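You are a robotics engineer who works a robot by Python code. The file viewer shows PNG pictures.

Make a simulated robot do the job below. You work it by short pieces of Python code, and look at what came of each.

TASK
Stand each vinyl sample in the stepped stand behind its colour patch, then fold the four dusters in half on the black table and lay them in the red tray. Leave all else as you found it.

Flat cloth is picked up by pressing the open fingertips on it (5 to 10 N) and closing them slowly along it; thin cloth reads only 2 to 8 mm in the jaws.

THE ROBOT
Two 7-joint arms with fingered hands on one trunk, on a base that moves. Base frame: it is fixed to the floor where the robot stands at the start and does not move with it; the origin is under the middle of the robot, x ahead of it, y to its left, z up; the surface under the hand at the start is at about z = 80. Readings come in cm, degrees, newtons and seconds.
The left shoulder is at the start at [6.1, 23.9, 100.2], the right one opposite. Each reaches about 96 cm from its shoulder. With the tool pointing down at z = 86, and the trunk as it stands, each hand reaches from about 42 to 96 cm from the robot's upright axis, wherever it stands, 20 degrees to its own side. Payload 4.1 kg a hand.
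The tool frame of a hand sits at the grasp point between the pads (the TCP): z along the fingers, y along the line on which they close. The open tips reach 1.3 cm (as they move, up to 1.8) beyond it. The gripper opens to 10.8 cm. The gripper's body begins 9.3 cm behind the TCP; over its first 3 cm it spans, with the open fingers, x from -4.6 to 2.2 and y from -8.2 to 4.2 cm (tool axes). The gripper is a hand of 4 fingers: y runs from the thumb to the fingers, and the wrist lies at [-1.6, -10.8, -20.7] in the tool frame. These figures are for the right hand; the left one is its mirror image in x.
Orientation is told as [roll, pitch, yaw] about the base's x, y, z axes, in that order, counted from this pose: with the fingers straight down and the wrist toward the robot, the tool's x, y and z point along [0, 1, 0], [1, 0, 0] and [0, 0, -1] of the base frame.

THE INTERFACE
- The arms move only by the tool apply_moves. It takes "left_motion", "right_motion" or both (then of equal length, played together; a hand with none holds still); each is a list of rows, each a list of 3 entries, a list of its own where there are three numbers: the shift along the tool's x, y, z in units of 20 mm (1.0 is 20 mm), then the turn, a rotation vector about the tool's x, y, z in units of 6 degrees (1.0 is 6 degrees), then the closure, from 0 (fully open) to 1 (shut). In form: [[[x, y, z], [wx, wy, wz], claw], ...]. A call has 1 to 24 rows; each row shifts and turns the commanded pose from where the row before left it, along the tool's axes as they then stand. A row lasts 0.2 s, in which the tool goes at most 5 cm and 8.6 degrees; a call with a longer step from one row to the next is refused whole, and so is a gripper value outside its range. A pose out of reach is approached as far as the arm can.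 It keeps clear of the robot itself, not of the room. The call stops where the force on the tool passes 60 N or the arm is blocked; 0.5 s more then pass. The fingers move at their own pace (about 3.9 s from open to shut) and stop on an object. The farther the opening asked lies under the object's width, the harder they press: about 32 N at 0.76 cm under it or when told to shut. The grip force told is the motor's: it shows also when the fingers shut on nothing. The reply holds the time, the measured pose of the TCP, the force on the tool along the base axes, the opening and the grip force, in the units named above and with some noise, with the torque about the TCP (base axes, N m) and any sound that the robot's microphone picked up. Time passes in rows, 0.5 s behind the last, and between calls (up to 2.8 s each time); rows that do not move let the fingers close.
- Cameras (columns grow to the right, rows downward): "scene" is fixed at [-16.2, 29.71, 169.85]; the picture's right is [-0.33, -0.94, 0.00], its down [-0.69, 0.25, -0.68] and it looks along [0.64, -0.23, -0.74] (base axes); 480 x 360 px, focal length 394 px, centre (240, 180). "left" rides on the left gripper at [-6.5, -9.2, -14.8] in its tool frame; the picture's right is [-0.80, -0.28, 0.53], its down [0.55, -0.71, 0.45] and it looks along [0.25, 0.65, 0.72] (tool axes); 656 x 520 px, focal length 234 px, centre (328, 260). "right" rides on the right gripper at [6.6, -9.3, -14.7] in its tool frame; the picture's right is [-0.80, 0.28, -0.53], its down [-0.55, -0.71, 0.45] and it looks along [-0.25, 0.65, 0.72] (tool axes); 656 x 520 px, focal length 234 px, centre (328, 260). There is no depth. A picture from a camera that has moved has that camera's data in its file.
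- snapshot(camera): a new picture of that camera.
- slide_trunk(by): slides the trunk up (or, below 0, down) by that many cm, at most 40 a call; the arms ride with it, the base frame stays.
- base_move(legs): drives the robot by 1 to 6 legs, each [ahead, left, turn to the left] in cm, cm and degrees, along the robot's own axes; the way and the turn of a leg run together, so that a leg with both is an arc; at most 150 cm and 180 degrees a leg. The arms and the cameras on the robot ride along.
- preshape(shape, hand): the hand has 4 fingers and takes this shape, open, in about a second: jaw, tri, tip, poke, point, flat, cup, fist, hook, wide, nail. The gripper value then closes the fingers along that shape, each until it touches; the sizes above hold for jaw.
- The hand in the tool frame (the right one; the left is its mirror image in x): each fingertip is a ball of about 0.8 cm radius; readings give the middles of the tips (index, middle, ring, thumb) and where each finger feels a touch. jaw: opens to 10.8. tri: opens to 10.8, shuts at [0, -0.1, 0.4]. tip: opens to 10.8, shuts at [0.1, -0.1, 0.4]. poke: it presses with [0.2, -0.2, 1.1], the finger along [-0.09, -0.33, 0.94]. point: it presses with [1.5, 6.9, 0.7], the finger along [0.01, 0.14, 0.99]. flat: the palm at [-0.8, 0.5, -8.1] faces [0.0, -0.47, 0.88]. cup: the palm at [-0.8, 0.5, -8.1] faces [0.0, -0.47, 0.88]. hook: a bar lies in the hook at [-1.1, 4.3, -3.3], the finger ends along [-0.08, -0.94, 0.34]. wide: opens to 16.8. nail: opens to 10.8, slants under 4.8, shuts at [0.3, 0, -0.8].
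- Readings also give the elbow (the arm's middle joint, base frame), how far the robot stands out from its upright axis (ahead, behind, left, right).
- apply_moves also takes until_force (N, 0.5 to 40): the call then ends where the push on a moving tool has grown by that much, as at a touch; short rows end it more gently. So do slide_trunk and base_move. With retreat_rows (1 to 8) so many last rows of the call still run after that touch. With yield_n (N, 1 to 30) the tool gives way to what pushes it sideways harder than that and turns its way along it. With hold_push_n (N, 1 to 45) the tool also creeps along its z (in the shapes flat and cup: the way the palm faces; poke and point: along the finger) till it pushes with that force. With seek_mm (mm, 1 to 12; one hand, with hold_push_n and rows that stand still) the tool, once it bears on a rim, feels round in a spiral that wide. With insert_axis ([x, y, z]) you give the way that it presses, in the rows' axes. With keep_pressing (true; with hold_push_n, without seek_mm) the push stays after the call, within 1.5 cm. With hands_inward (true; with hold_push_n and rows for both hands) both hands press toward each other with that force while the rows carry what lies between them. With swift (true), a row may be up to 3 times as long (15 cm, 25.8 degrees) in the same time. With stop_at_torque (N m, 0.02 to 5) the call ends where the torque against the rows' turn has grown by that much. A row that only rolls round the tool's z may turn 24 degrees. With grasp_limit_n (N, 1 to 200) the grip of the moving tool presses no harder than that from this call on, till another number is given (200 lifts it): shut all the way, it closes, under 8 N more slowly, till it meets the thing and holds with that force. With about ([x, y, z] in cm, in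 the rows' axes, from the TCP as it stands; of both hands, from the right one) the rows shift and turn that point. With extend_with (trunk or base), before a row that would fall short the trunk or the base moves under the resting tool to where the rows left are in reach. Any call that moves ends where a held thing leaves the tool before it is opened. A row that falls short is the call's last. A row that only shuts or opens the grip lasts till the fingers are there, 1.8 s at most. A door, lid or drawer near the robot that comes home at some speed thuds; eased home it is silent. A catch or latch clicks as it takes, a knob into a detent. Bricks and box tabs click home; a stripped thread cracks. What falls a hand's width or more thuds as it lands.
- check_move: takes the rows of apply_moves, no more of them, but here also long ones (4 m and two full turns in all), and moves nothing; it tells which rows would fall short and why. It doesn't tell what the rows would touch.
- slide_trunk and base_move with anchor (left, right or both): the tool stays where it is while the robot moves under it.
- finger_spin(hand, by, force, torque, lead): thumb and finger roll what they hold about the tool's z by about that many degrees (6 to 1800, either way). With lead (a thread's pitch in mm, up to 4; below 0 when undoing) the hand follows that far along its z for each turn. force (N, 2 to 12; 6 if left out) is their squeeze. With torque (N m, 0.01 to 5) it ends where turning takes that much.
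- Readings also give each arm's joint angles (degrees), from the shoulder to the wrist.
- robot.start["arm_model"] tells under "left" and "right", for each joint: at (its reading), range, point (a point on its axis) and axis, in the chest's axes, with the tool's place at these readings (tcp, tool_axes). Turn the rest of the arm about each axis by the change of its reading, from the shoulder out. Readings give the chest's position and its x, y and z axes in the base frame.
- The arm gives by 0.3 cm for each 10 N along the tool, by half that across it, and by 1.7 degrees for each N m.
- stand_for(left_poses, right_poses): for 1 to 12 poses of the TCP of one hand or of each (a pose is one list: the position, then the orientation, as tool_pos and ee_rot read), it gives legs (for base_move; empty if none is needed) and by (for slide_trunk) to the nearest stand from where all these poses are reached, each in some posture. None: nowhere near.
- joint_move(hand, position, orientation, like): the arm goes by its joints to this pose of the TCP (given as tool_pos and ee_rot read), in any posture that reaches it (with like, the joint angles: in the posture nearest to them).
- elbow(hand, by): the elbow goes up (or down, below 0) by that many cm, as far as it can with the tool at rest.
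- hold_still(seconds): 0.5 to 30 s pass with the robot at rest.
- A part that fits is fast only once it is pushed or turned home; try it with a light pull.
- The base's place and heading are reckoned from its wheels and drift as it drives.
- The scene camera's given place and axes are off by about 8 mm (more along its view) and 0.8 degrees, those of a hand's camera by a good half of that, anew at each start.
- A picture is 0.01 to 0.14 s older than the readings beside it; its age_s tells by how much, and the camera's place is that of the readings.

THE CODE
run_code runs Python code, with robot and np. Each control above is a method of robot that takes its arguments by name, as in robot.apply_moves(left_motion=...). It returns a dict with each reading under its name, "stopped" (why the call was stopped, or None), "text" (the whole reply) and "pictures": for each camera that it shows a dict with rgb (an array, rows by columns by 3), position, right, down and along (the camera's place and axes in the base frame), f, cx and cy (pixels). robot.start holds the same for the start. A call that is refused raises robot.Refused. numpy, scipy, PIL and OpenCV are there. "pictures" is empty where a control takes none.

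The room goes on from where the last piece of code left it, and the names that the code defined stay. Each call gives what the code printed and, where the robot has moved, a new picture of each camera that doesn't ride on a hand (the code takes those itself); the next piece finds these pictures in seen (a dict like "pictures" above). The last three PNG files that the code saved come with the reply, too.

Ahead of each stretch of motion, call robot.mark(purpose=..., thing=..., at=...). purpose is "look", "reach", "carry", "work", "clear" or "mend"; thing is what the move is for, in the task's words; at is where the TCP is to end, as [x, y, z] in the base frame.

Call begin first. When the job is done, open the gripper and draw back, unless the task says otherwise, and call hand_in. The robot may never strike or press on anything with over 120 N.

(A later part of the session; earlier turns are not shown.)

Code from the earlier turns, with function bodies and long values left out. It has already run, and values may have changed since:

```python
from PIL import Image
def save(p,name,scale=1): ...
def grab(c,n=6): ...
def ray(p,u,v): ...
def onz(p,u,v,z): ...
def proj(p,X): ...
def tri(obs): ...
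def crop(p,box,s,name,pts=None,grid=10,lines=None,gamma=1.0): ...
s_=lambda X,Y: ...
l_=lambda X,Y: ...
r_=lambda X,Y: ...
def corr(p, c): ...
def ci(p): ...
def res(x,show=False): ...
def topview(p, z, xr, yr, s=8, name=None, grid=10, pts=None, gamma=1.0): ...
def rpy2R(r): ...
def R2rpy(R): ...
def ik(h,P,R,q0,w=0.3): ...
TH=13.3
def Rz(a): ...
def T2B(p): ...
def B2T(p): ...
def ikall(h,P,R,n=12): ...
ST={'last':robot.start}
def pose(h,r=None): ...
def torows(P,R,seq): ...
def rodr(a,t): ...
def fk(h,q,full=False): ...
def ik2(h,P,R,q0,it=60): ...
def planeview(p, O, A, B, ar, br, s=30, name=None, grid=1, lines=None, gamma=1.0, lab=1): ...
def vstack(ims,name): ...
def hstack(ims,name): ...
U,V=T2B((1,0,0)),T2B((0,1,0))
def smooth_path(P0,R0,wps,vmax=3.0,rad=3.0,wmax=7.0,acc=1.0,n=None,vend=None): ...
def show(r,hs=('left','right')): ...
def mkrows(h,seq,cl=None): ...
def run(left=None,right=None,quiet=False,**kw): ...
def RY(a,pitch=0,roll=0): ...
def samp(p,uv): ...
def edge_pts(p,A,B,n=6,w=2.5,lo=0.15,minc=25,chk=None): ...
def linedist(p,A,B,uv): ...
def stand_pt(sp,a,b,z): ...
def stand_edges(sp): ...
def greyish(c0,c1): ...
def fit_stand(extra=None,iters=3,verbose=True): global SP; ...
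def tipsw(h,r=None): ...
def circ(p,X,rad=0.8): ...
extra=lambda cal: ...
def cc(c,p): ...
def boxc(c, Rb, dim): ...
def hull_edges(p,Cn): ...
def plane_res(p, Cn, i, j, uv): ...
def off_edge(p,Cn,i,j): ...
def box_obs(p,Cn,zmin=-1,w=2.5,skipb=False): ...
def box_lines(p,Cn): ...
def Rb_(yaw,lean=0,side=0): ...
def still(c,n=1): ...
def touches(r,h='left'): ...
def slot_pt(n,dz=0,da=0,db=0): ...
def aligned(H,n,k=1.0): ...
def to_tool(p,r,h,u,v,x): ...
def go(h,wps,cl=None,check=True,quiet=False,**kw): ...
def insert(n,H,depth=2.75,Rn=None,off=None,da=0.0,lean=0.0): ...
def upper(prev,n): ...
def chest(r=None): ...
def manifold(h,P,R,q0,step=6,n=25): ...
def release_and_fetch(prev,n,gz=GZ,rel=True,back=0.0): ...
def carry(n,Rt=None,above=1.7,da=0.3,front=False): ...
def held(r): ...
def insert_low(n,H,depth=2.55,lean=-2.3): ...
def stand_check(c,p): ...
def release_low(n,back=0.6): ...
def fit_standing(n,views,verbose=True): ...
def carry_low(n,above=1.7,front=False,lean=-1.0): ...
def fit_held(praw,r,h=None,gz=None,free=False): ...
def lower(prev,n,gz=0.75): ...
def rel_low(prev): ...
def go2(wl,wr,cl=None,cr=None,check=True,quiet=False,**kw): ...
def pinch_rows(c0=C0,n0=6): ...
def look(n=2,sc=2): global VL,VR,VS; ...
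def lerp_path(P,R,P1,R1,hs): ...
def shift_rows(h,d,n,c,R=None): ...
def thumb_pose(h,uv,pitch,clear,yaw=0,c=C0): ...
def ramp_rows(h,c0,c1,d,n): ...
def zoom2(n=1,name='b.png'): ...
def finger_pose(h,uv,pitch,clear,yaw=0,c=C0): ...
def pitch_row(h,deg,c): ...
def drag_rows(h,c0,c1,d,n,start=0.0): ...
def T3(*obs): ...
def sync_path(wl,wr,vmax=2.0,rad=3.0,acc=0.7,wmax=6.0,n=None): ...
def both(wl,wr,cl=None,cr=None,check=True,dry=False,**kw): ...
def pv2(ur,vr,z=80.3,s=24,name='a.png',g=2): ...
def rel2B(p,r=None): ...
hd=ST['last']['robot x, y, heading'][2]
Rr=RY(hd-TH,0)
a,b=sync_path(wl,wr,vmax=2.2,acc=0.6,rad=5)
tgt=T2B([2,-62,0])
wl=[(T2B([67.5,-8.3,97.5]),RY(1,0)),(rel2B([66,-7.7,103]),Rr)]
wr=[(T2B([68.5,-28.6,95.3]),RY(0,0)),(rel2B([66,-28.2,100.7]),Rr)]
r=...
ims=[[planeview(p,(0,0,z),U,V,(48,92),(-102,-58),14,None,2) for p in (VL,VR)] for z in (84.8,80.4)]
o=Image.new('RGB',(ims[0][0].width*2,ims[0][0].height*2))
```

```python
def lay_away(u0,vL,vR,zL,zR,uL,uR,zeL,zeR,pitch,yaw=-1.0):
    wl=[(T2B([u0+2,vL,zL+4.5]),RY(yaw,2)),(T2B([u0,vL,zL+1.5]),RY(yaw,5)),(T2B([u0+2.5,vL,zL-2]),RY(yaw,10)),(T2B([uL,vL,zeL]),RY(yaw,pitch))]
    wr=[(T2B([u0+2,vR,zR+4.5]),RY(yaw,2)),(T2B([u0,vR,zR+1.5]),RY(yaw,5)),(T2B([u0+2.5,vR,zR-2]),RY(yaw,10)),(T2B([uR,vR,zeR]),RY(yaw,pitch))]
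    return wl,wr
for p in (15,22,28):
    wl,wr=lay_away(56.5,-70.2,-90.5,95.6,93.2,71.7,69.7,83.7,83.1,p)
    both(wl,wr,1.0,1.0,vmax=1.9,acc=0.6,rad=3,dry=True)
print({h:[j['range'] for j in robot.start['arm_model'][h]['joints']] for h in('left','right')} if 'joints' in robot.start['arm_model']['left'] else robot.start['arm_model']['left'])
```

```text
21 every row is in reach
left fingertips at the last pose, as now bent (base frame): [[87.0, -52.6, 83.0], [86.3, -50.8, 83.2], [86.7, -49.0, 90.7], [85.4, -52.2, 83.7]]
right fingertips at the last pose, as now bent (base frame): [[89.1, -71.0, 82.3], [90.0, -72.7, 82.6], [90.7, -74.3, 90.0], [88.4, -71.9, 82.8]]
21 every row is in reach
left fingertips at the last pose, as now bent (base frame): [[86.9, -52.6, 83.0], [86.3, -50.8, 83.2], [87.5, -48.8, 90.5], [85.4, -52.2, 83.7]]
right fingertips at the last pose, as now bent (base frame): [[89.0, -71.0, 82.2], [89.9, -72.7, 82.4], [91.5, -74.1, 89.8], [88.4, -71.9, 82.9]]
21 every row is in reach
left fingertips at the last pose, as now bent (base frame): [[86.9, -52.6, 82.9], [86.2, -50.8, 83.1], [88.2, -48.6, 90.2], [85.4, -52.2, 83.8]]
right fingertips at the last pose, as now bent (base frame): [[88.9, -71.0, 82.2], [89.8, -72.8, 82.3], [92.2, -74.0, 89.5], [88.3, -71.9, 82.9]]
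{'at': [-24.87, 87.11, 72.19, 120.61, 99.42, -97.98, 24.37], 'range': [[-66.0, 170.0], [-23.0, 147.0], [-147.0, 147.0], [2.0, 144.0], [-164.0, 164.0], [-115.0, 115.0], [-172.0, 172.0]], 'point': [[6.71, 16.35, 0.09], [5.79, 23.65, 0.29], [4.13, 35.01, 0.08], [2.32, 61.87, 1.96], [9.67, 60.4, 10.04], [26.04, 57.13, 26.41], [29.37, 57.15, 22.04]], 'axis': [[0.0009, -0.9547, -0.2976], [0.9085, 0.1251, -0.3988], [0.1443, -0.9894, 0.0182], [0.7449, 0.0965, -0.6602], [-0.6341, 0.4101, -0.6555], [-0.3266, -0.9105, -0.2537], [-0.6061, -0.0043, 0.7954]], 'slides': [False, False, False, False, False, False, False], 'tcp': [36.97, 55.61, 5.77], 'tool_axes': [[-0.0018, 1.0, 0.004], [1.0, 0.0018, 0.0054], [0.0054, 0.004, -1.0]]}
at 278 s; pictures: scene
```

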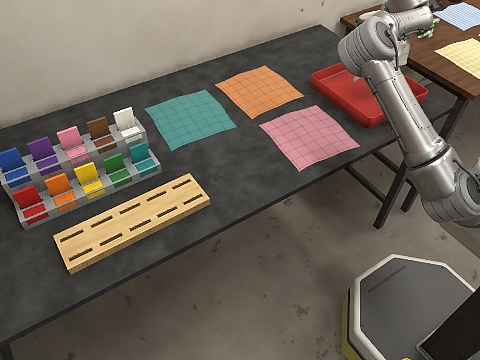

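```python
wl,wr=lay_away(57.5,-70.2,-90.5,95.6,93.2,71.7,69.7,83.7,83.1,26)
robot.mark(purpose='carry',thing='white duster',at=[float(x) for x in wl[-1][0]])
r=both(wl,wr,1.0,1.0,vmax=1.8,acc=0.6,rad=3)
look(3); pv2((52,78),(-98,-62),z=80.7,name='b.png')
```

```text
t 282.8 stopped: None
left T [ 71.74 -70.22  83.7 ] rot [-0.1, 25.9, 12.1] F [-1.1, 0.1, -3.1] w 0.33 gf 14.8 q [104, 21, -91, 68, 100, -75, 67]
right T [ 69.72 -90.47  82.99] rot [0.1, 25.8, 12.5] F [2.1, 0.2, 0.6] w 0.0 gf 15.2 q [80, 60, -69, 70, -91, 83, -154]
at 283 s; pictures: scene, a.png, b.png
```

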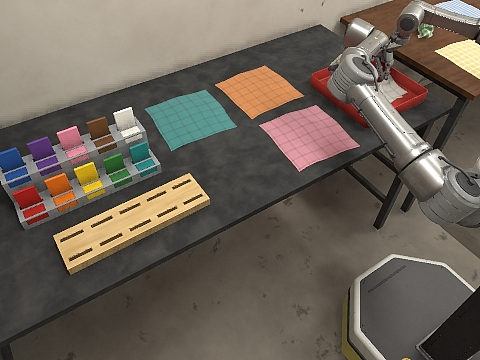

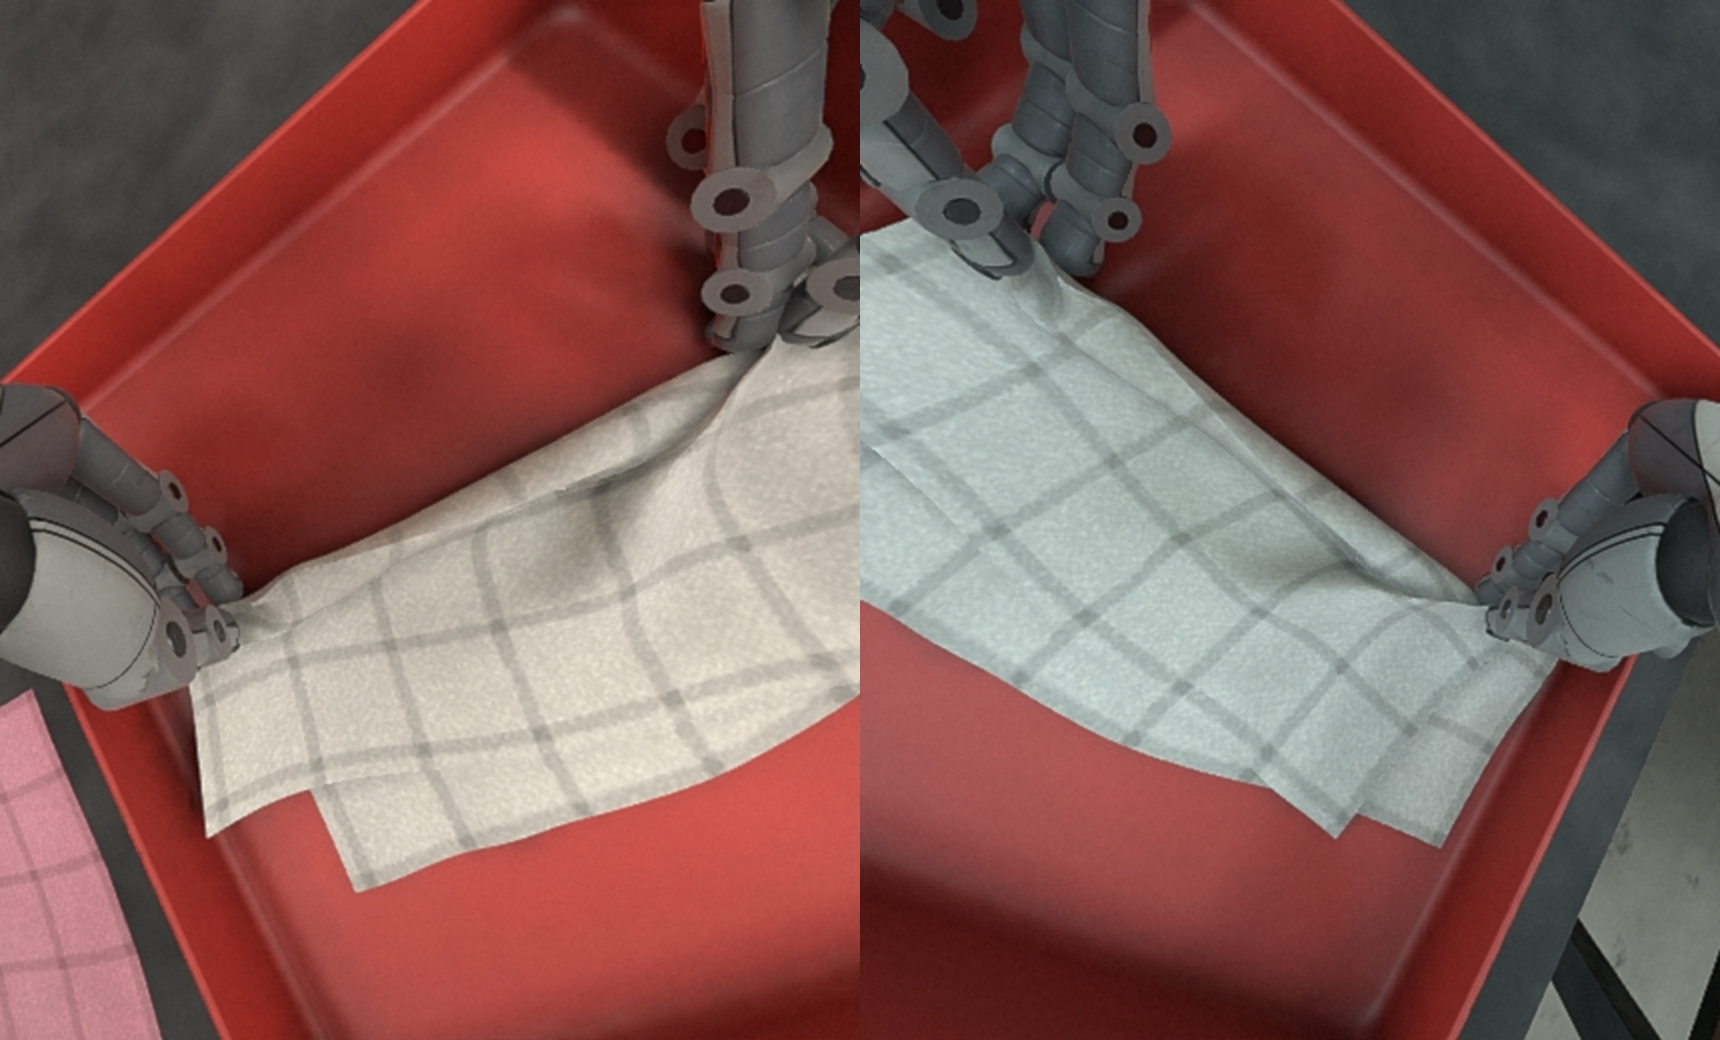

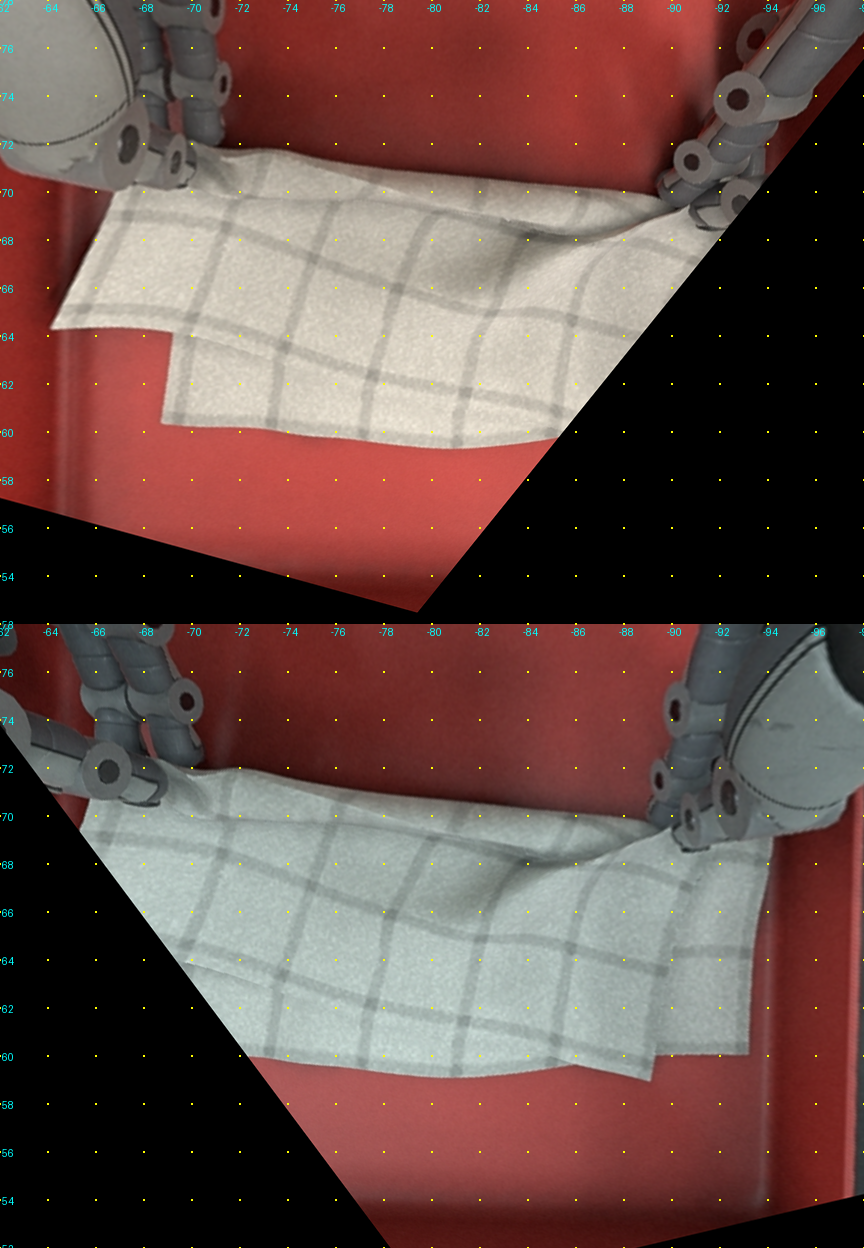

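```python
wl=[(T2B([68.3,-70.6,84.2]),RY(4,26)),(T2B([67.3,-70.8,82.9]),RY(5,22))]
wr=[(T2B([70.5,-90.7,83.0]),RY(1,26)),(T2B([70.8,-90.8,82.7]),RY(1,26))]
robot.mark(purpose='carry',thing='white duster',at=[float(x) for x in wl[-1][0]])
r=both(wl,wr,1.0,1.0,vmax=0.9,acc=0.45,rad=1.0)
look(3); pv2((52,78),(-98,-62),z=80.7,name='b.png')
```

```text
t 284.9 stopped: None
left T [ 67.3  -70.86  82.89] rot [0.3, 22.1, 18.4] F [-0.8, 0.5, -0.3] w 0.33 gf 15.0 q [108, 25, -95, 85, 96, -71, 87]
right T [ 70.77 -90.82  82.76] rot [0.0, 26.2, 13.9] F [1.6, -0.9, -1.3] w 0.0 gf 15.2 q [81, 59, -69, 66, -91, 83, -157]
at 285 s; pictures: scene, a.png, b.png
```

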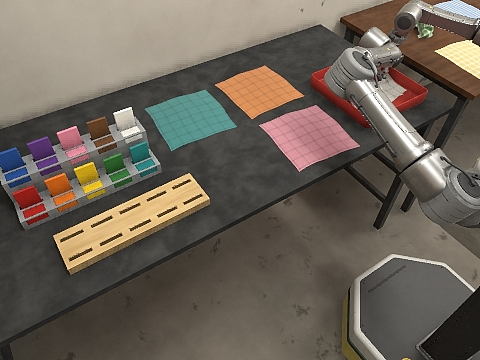

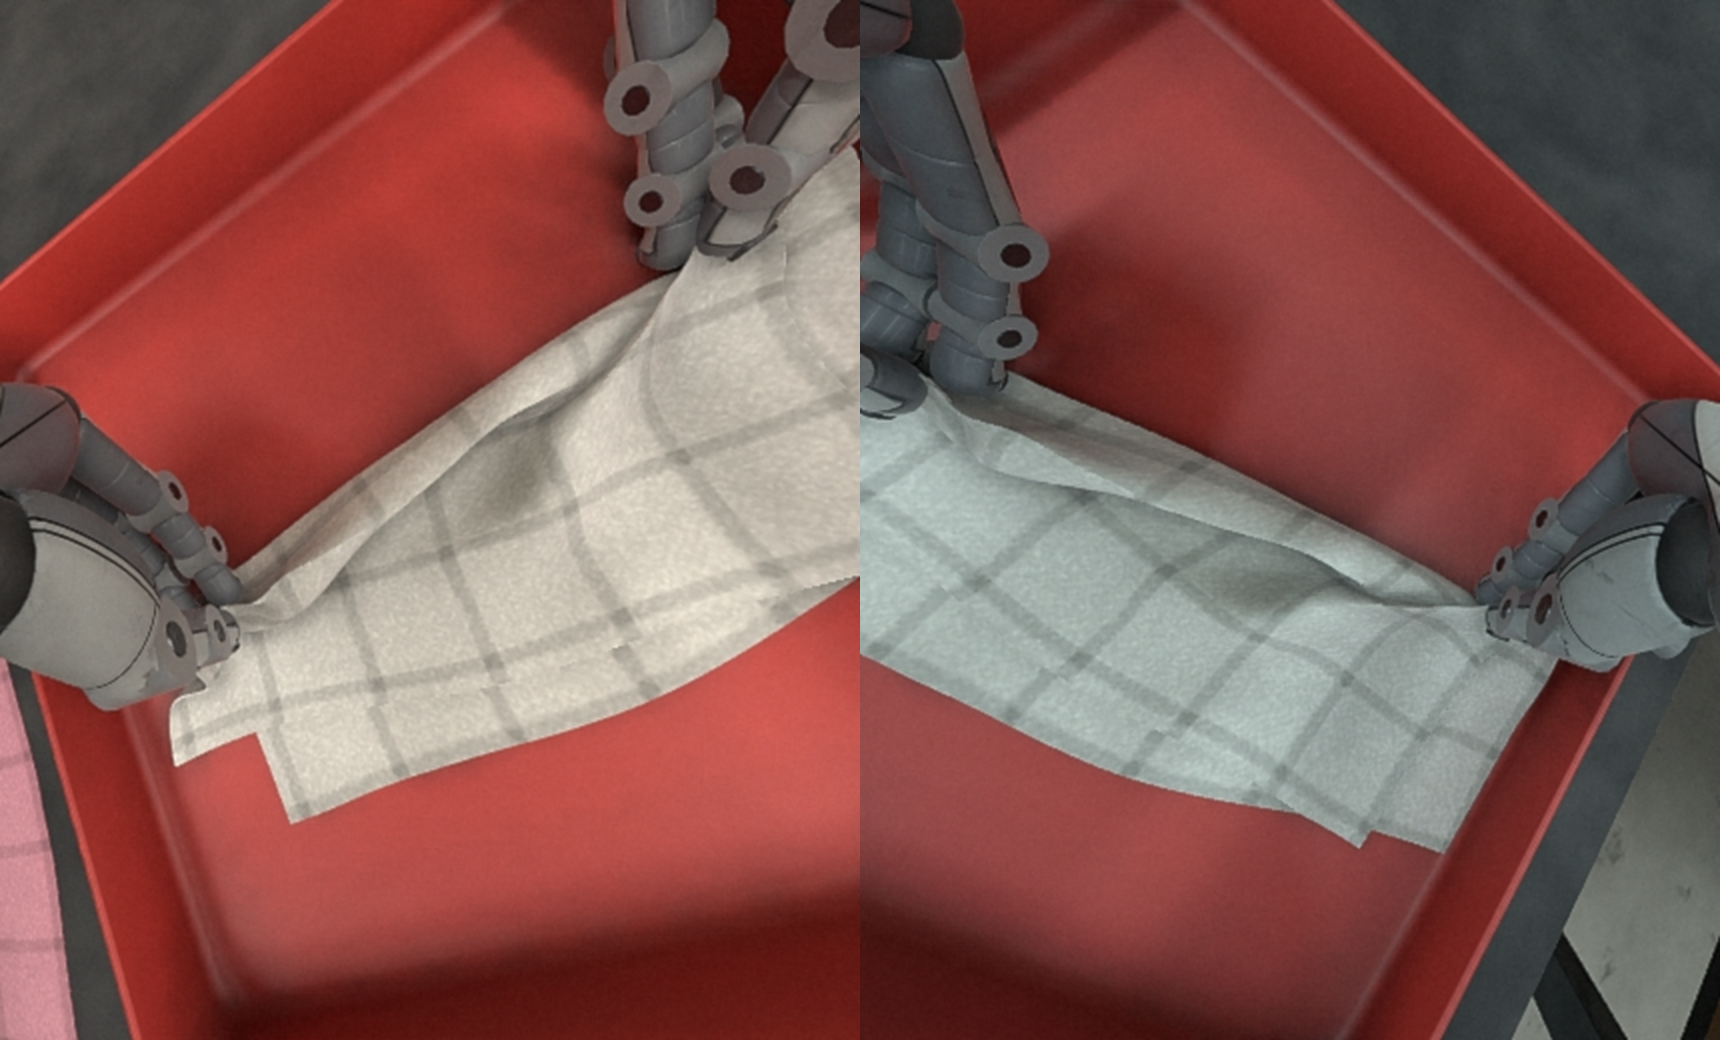

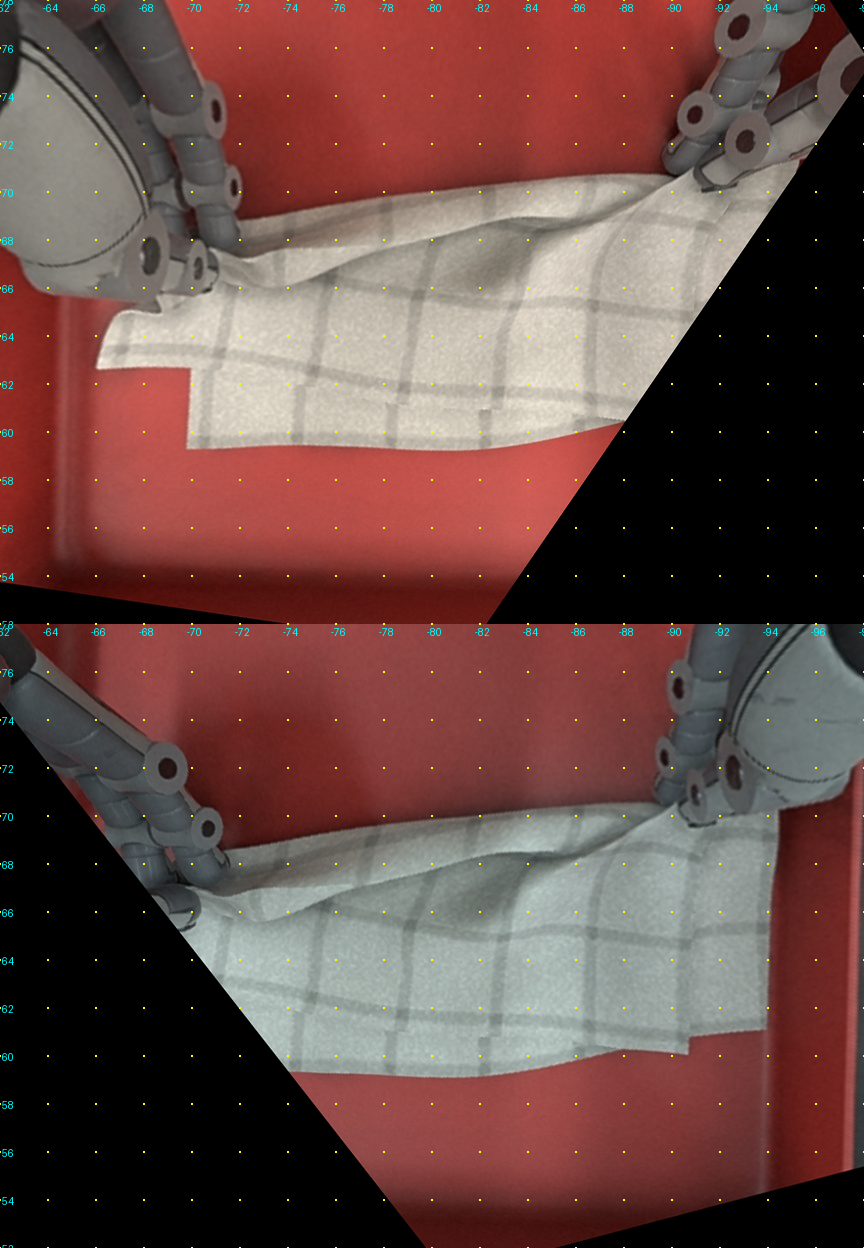

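```python
hd=ST['last']['robot x, y, heading'][2]; Rr=RY(hd-TH,0)
wl=[(T2B([66.5,-70.3,100.5]),RY(0,6)),(rel2B([68,11,103]),Rr)]
wr=[(T2B([67.5,-90.6,99.5]),RY(0,6)),(rel2B([68,-9.4,101.5]),Rr)]
robot.mark(purpose='mend',thing='white duster',at=[float(x) for x in T2B([70,-6,103])])
r=both(wl,wr,1.0,1.0,vmax=2.3,acc=0.6,rad=3)
if r['stopped'] is None and r['left_grip_width']>0.1:
    r=robot.base_move(legs=[[-0.5,44.0,0.6]]); ST['last']=r; show(r); print(r['robot x, y, heading'],r['stands out'])
look(3)
planeview(VR,(0,0,80.2),U,V,(44,110),(-64,10),12,'b.png',2)
```

```text
t 290.2 stopped: None
left T [ 69.83 -51.08 102.91] rot [-0.4, 0.1, 12.7] F [-0.9, 0.1, -2.1] w 0.33 gf 15.2 q [119, 58, -95, 108, 85, -69, 78]
right T [ 69.53 -71.39 101.49] rot [0.0, 0.1, 12.7] F [0.6, -1.1, -0.8] w 0.0 gf 15.0 q [101, 52, -66, 84, -103, 85, -126]
t 293.6 stopped: None
left T [ 69.88  -6.57 102.91] rot [-0.4, 0.1, 12.9] F [-1.8, -1.1, 0.1] w 0.33 gf 14.9 q [119, 58, -95, 108, 85, -69, 78]
right T [ 69.7  -26.86 101.51] rot [0.0, 0.1, 12.9] F [0.7, 0.0, -1.5] w 0.0 gf 15.3 q [101, 52, -66, 84, -103, 85, -126]
[5.53, -16.0, 12.4] [74.0, 29.0, 48.0, 47.0]
at 294 s; pictures: scene, a.png, b.png
```

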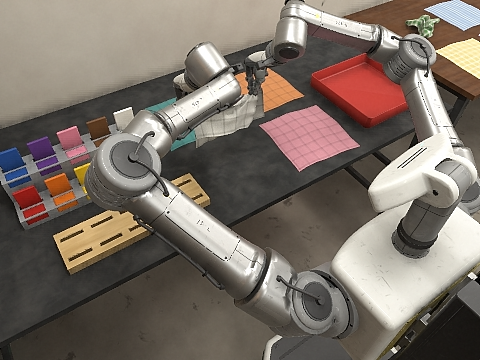

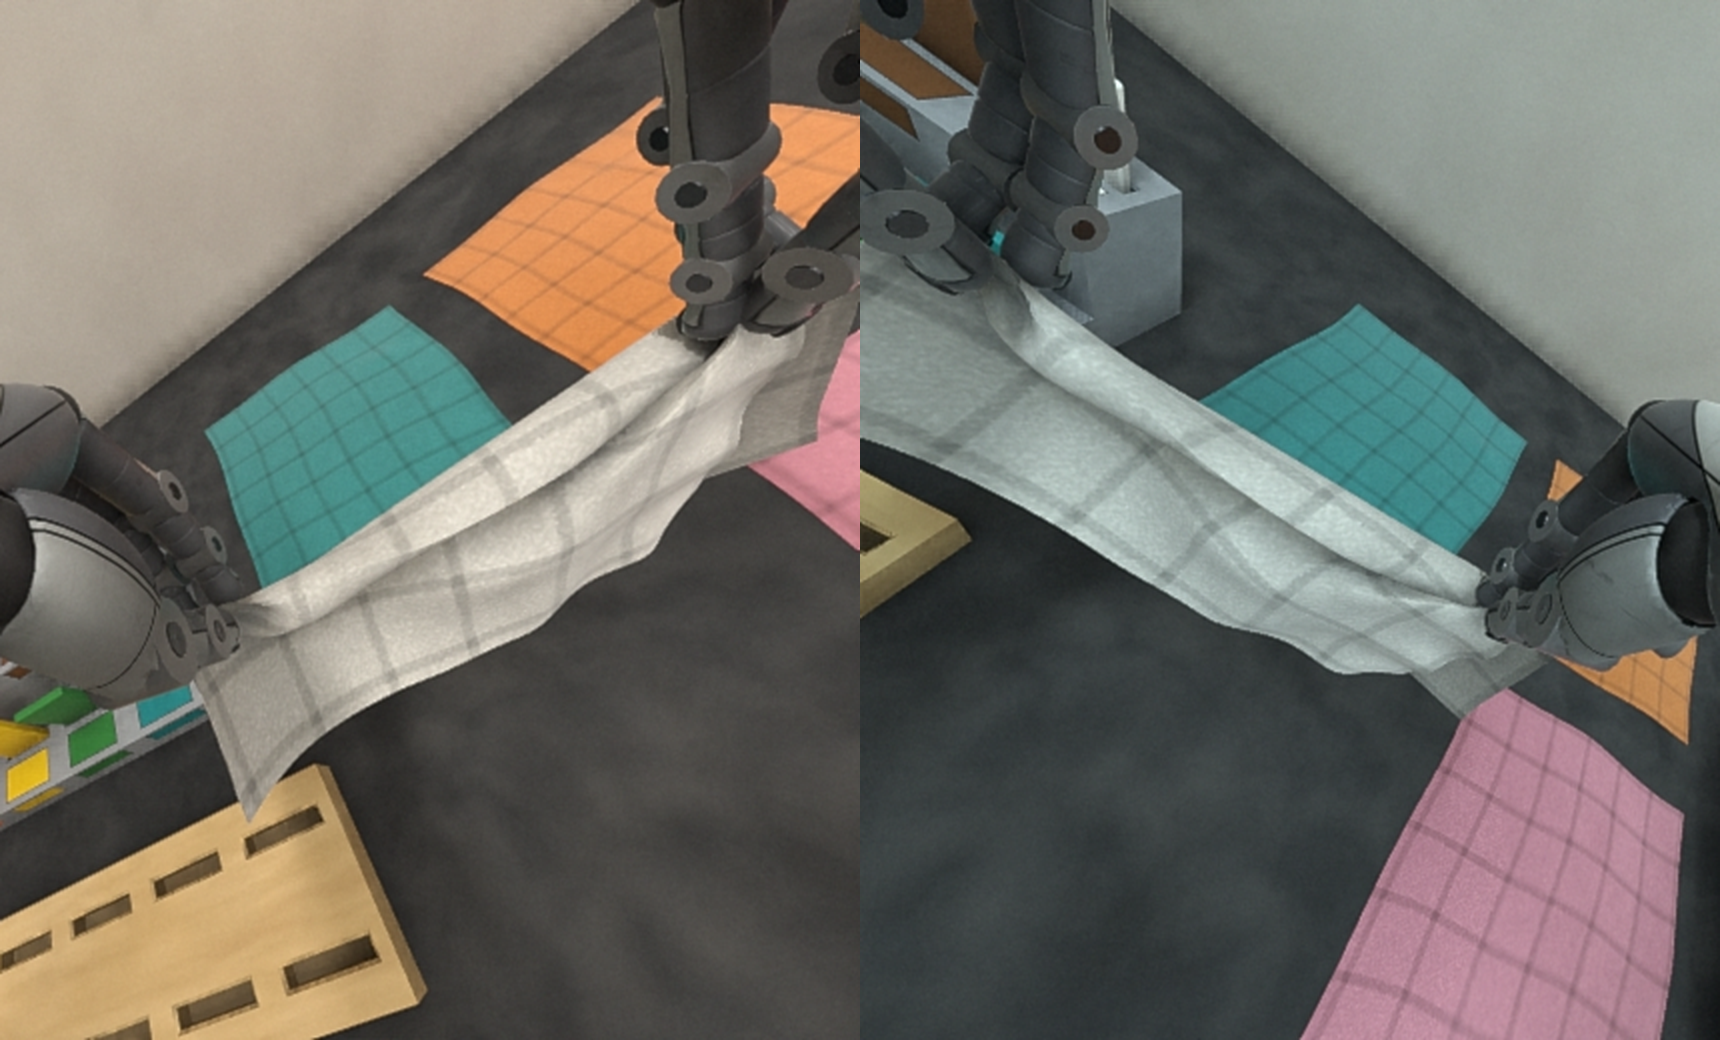

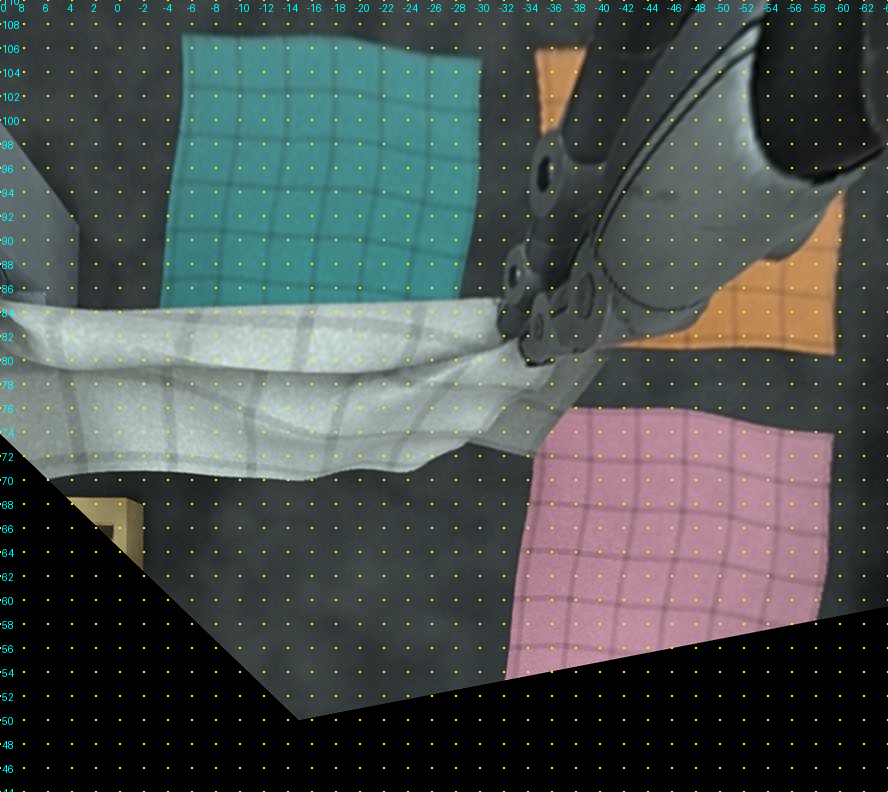

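```python
wl=[(T2B([74,-7.1,96]),RY(0,4)),(T2B([70,-7.1,92]),RY(0,12)),(T2B([59.5,-7.1,89.5]),RY(0,24))]
wr=[(T2B([74,-27.4,94]),RY(0,4)),(T2B([71,-27.4,91.6]),RY(0,12)),(T2B([61.5,-27.4,91.2]),RY(0,24))]
robot.mark(purpose='mend',thing='white duster',at=[float(x) for x in wl[-1][0]])
r=both(wl,wr,1.0,1.0,vmax=1.8,acc=0.6,rad=3)
look(3); Image.fromarray(VS['rgb'].astype(np.uint8)).crop((170,90,330,210)).resize((960,720),Image.BICUBIC).save('b.png')
```

```text
t 297.7 stopped: None
left T [59.51 -7.12 89.5 ] rot [-0.1, 24.0, 13.4] F [-1.0, 1.4, 0.7] w 0.33 gf 14.7 q [111, 57, -96, 117, 99, -71, 81]
right T [ 61.5  -27.39  91.21] rot [0.0, 23.8, 13.1] F [2.4, -0.5, -0.5] w 0.0 gf 15.0 q [92, 51, -67, 88, -90, 92, -125]
at 298 s; pictures: scene, a.png, b.png
```

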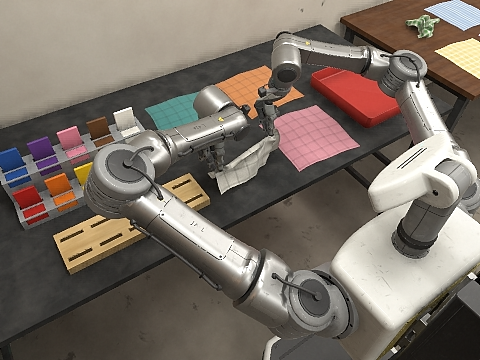

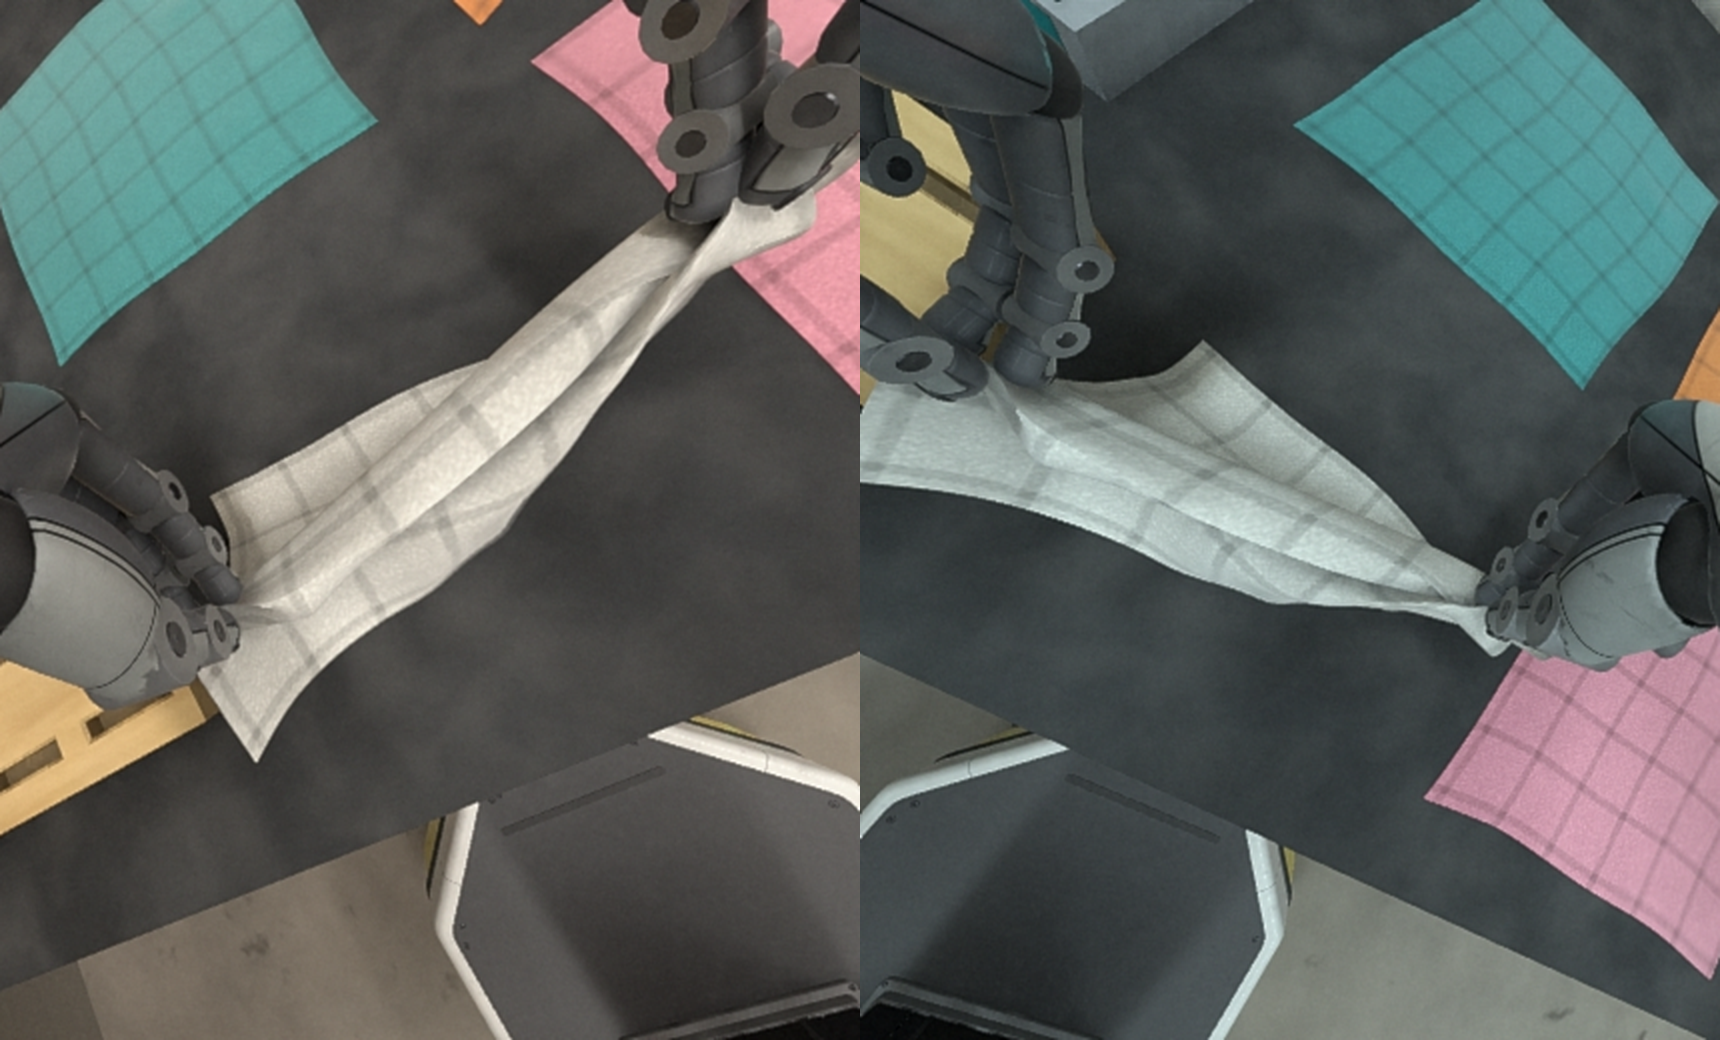

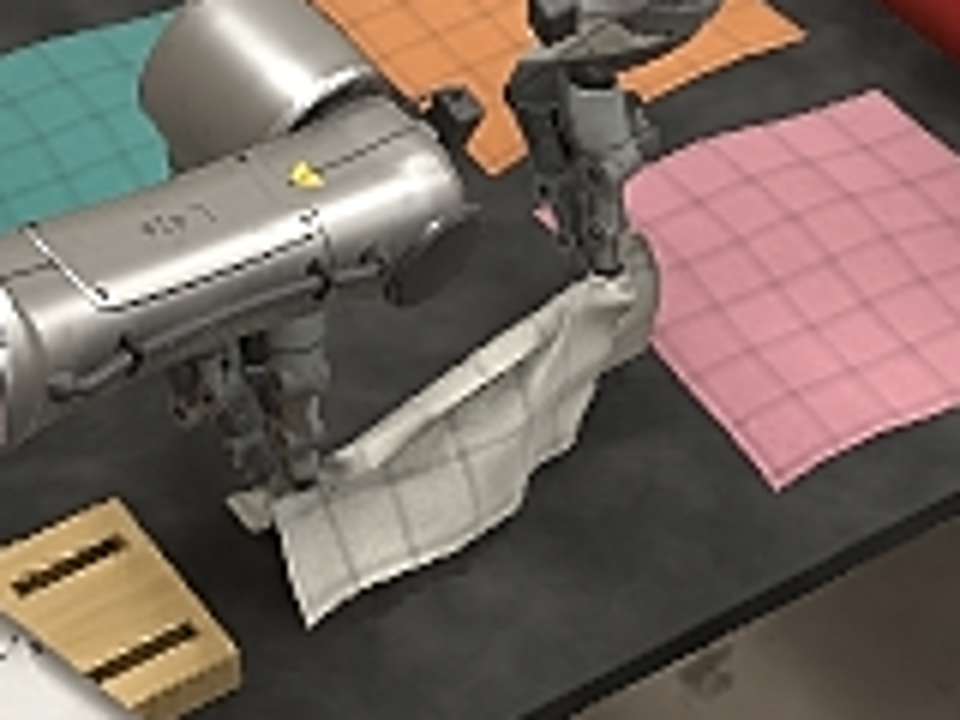

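```python
DR=np.array([0.7,-1.7,0])
def sc(u,v,z): return np.round(B2T(onz(VS,170+u/6,90+v/6,z))+DR,1)
for p in [(309,629),(438,565),(515,510),(527,478),(573,443),(600,378),(650,350)]:
    print(p,[sc(*p,z)[:2].tolist() for z in (80.2,81.5,83)])
print('FL',T3((VL,226+211/2,496/2),(VR,(1203-860)/2,341/2)))
print('pink NL',sc(779,491,80.1),B2T(onz(VR,(1425-860)/2,797/2,80.1)))
pv2((46,80),(-36,0),z=80.2,s=18,name='b.png')
```

```text
(309, 629) [[56.6, -6.9], [55.6, -6.4], [54.5, -5.7]]
(438, 565) [[56.6, -14.6], [55.7, -14.0], [54.6, -13.2]]
(515, 510) [[57.6, -20.1], [56.7, -19.3], [55.5, -18.5]]
(527, 478) [[59.1, -21.9], [58.2, -21.2], [57.0, -20.3]]
(573, 443) [[59.9, -25.5], [58.9, -24.7], [57.8, -23.7]]
(600, 378) [[63.2, -29.6], [62.1, -28.8], [60.9, -27.7]]
(650, 350) [[63.5, -33.3], [62.4, -32.4], [61.2, -31.3]]
FL (array([66.58, -7.72, 80.78]), [array([0., 0.]), array([ 0., -0.])])
pink NL [ 51.3 -32.5  80.1] [ 51.25012762 -31.79664654  80.1       ]
at 298 s; pictures: b.png
```

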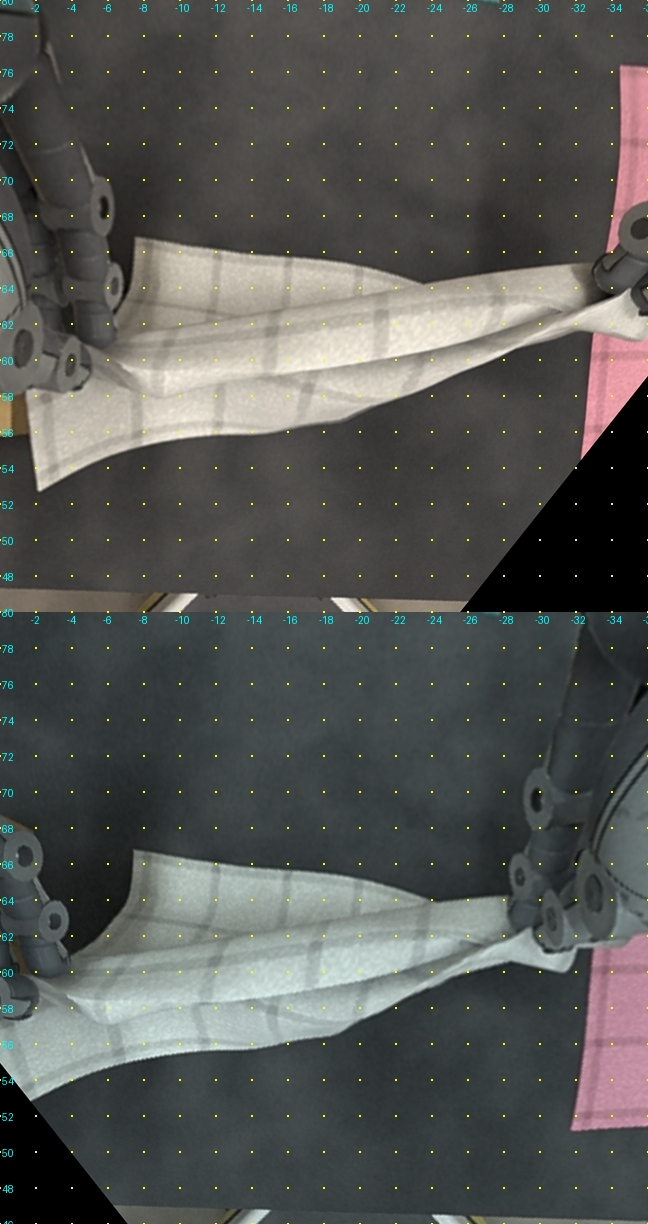

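```python
wl=[(T2B([59.8,-7.3,85.5]),RY(0,16)),(T2B([60.3,-7.5,82.0]),RY(0,4))]
wr=[(T2B([61.7,-26.8,90.8]),RY(0,20)),(T2B([62.2,-26.0,90.0]),RY(0,16))]
robot.mark(purpose='mend',thing='white duster',at=[float(x) for x in wl[-1][0]])
r=both(wl,wr,1.0,1.0,vmax=1.1,acc=0.5,rad=2)
look(3); Image.fromarray(VS['rgb'].astype(np.uint8)).crop((170,90,330,210)).resize((960,720),Image.BICUBIC).save('b.png')
```

```text
t 301.5 stopped: None
left T [60.32 -7.39 82.39] rot [0.1, 3.7, 13.3] F [-0.3, 1.7, 7.9] w 0.36 gf 15.1 q [104, 58, -104, 132, 58, -67, 106]
right T [ 62.21 -25.96  90.  ] rot [-0.1, 16.4, 13.6] F [-0.1, -1.6, -1.1] w 0.0 gf 15.3 q [92, 51, -68, 92, -97, 88, -120]
at 302 s; pictures: scene, a.png, b.png
```

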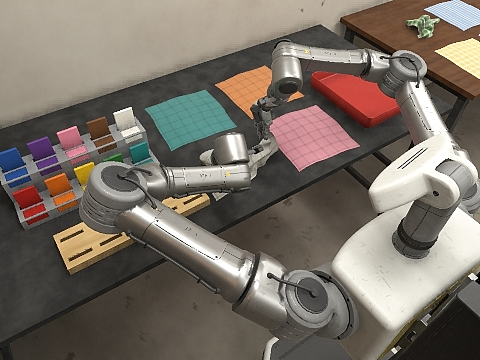

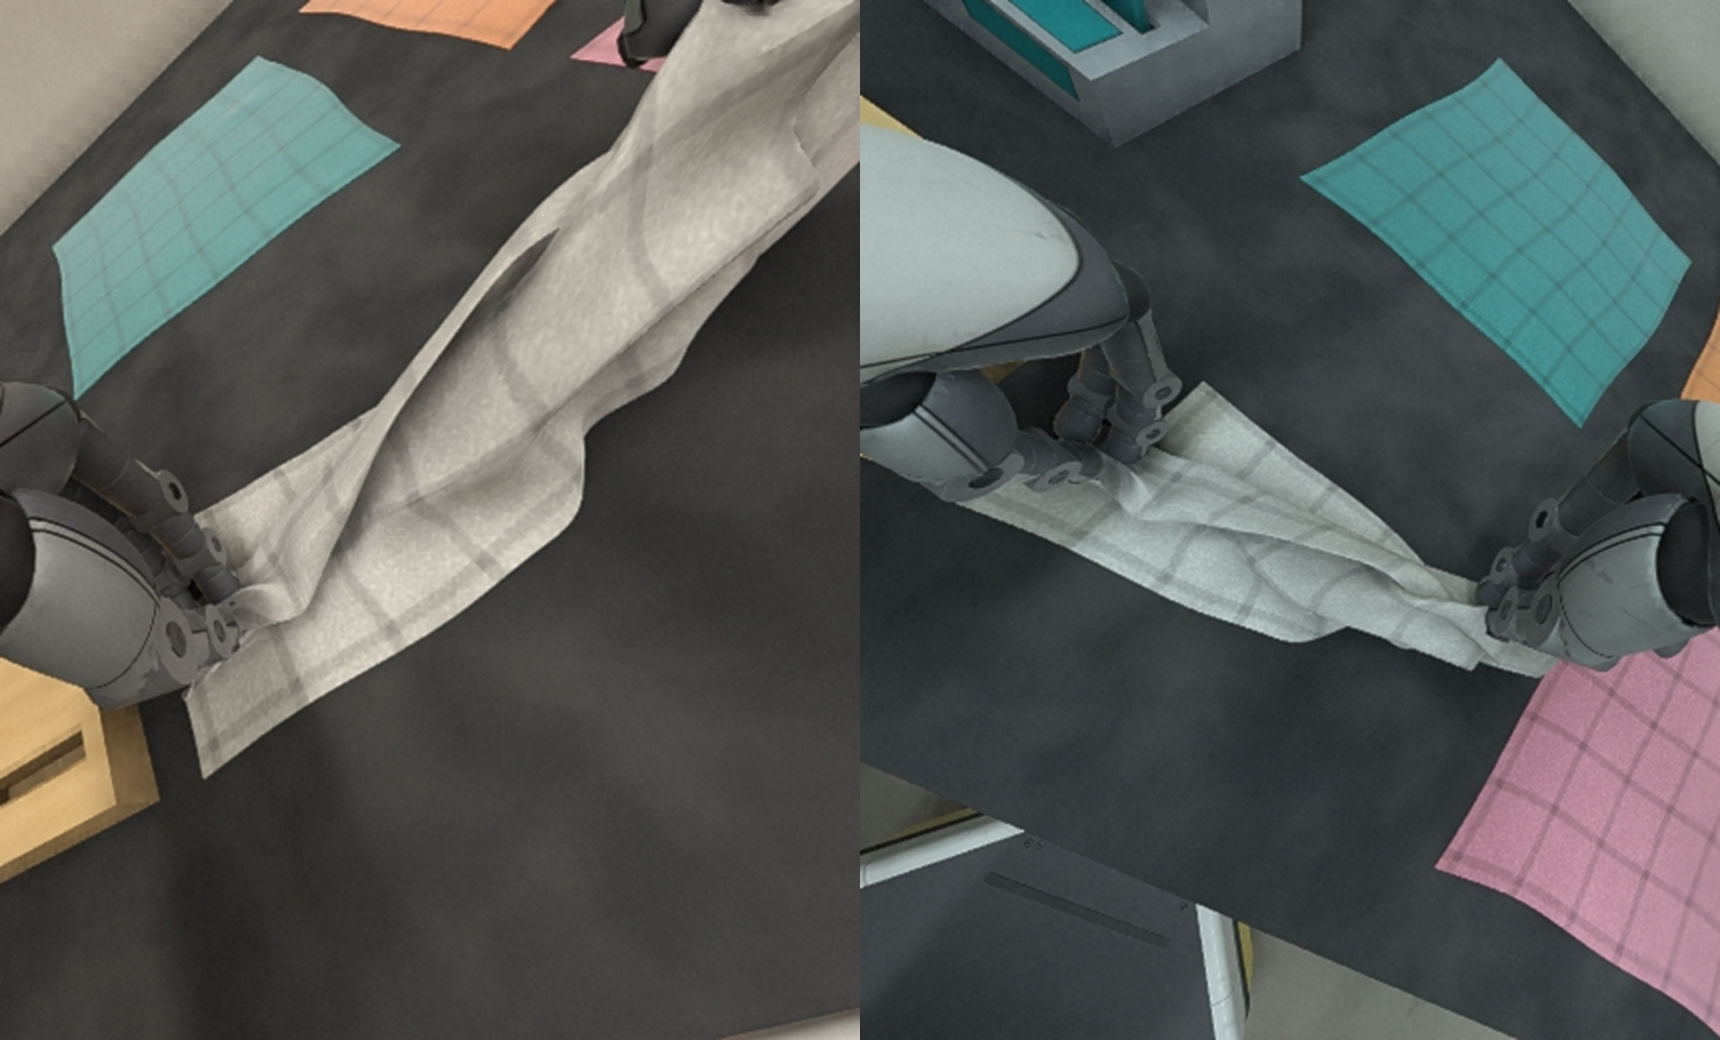

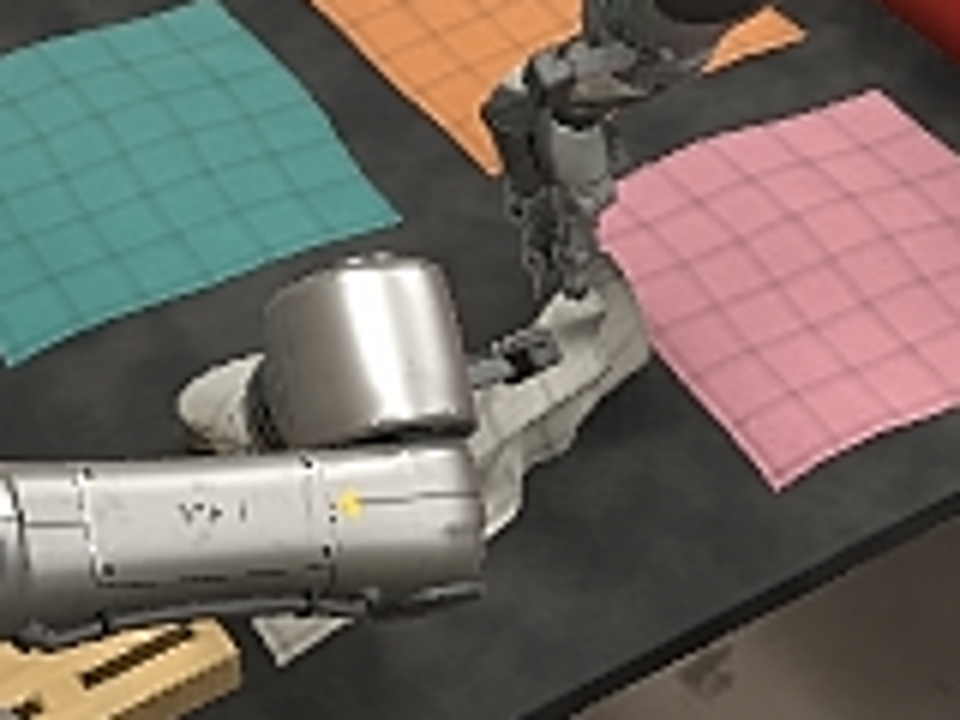

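```python
pv2((48,76),(-36,0),z=80.2,s=24,name='b.png')
print('FL',T3((VL,226+196/2,514/2),(VR,(1203-860)/2,381/2)))
print(ST['last']['left_fingertips'],ST['last']['left_elbow'],ST['last']['right_elbow'])
```

```text
FL (array([66.36, -7.9 , 80.52]), [array([-1.3,  0.3]), array([1., 1.])])
[[-0.91, 1.01, 0.42], [1.04, 0.7, 0.32], [2.72, -0.56, -7.08], [-0.26, -0.62, 0.24]] [35.1, 34.4, 115.5] [56.3, -46.2, 109.8]
at 302 s; pictures: b.png
```

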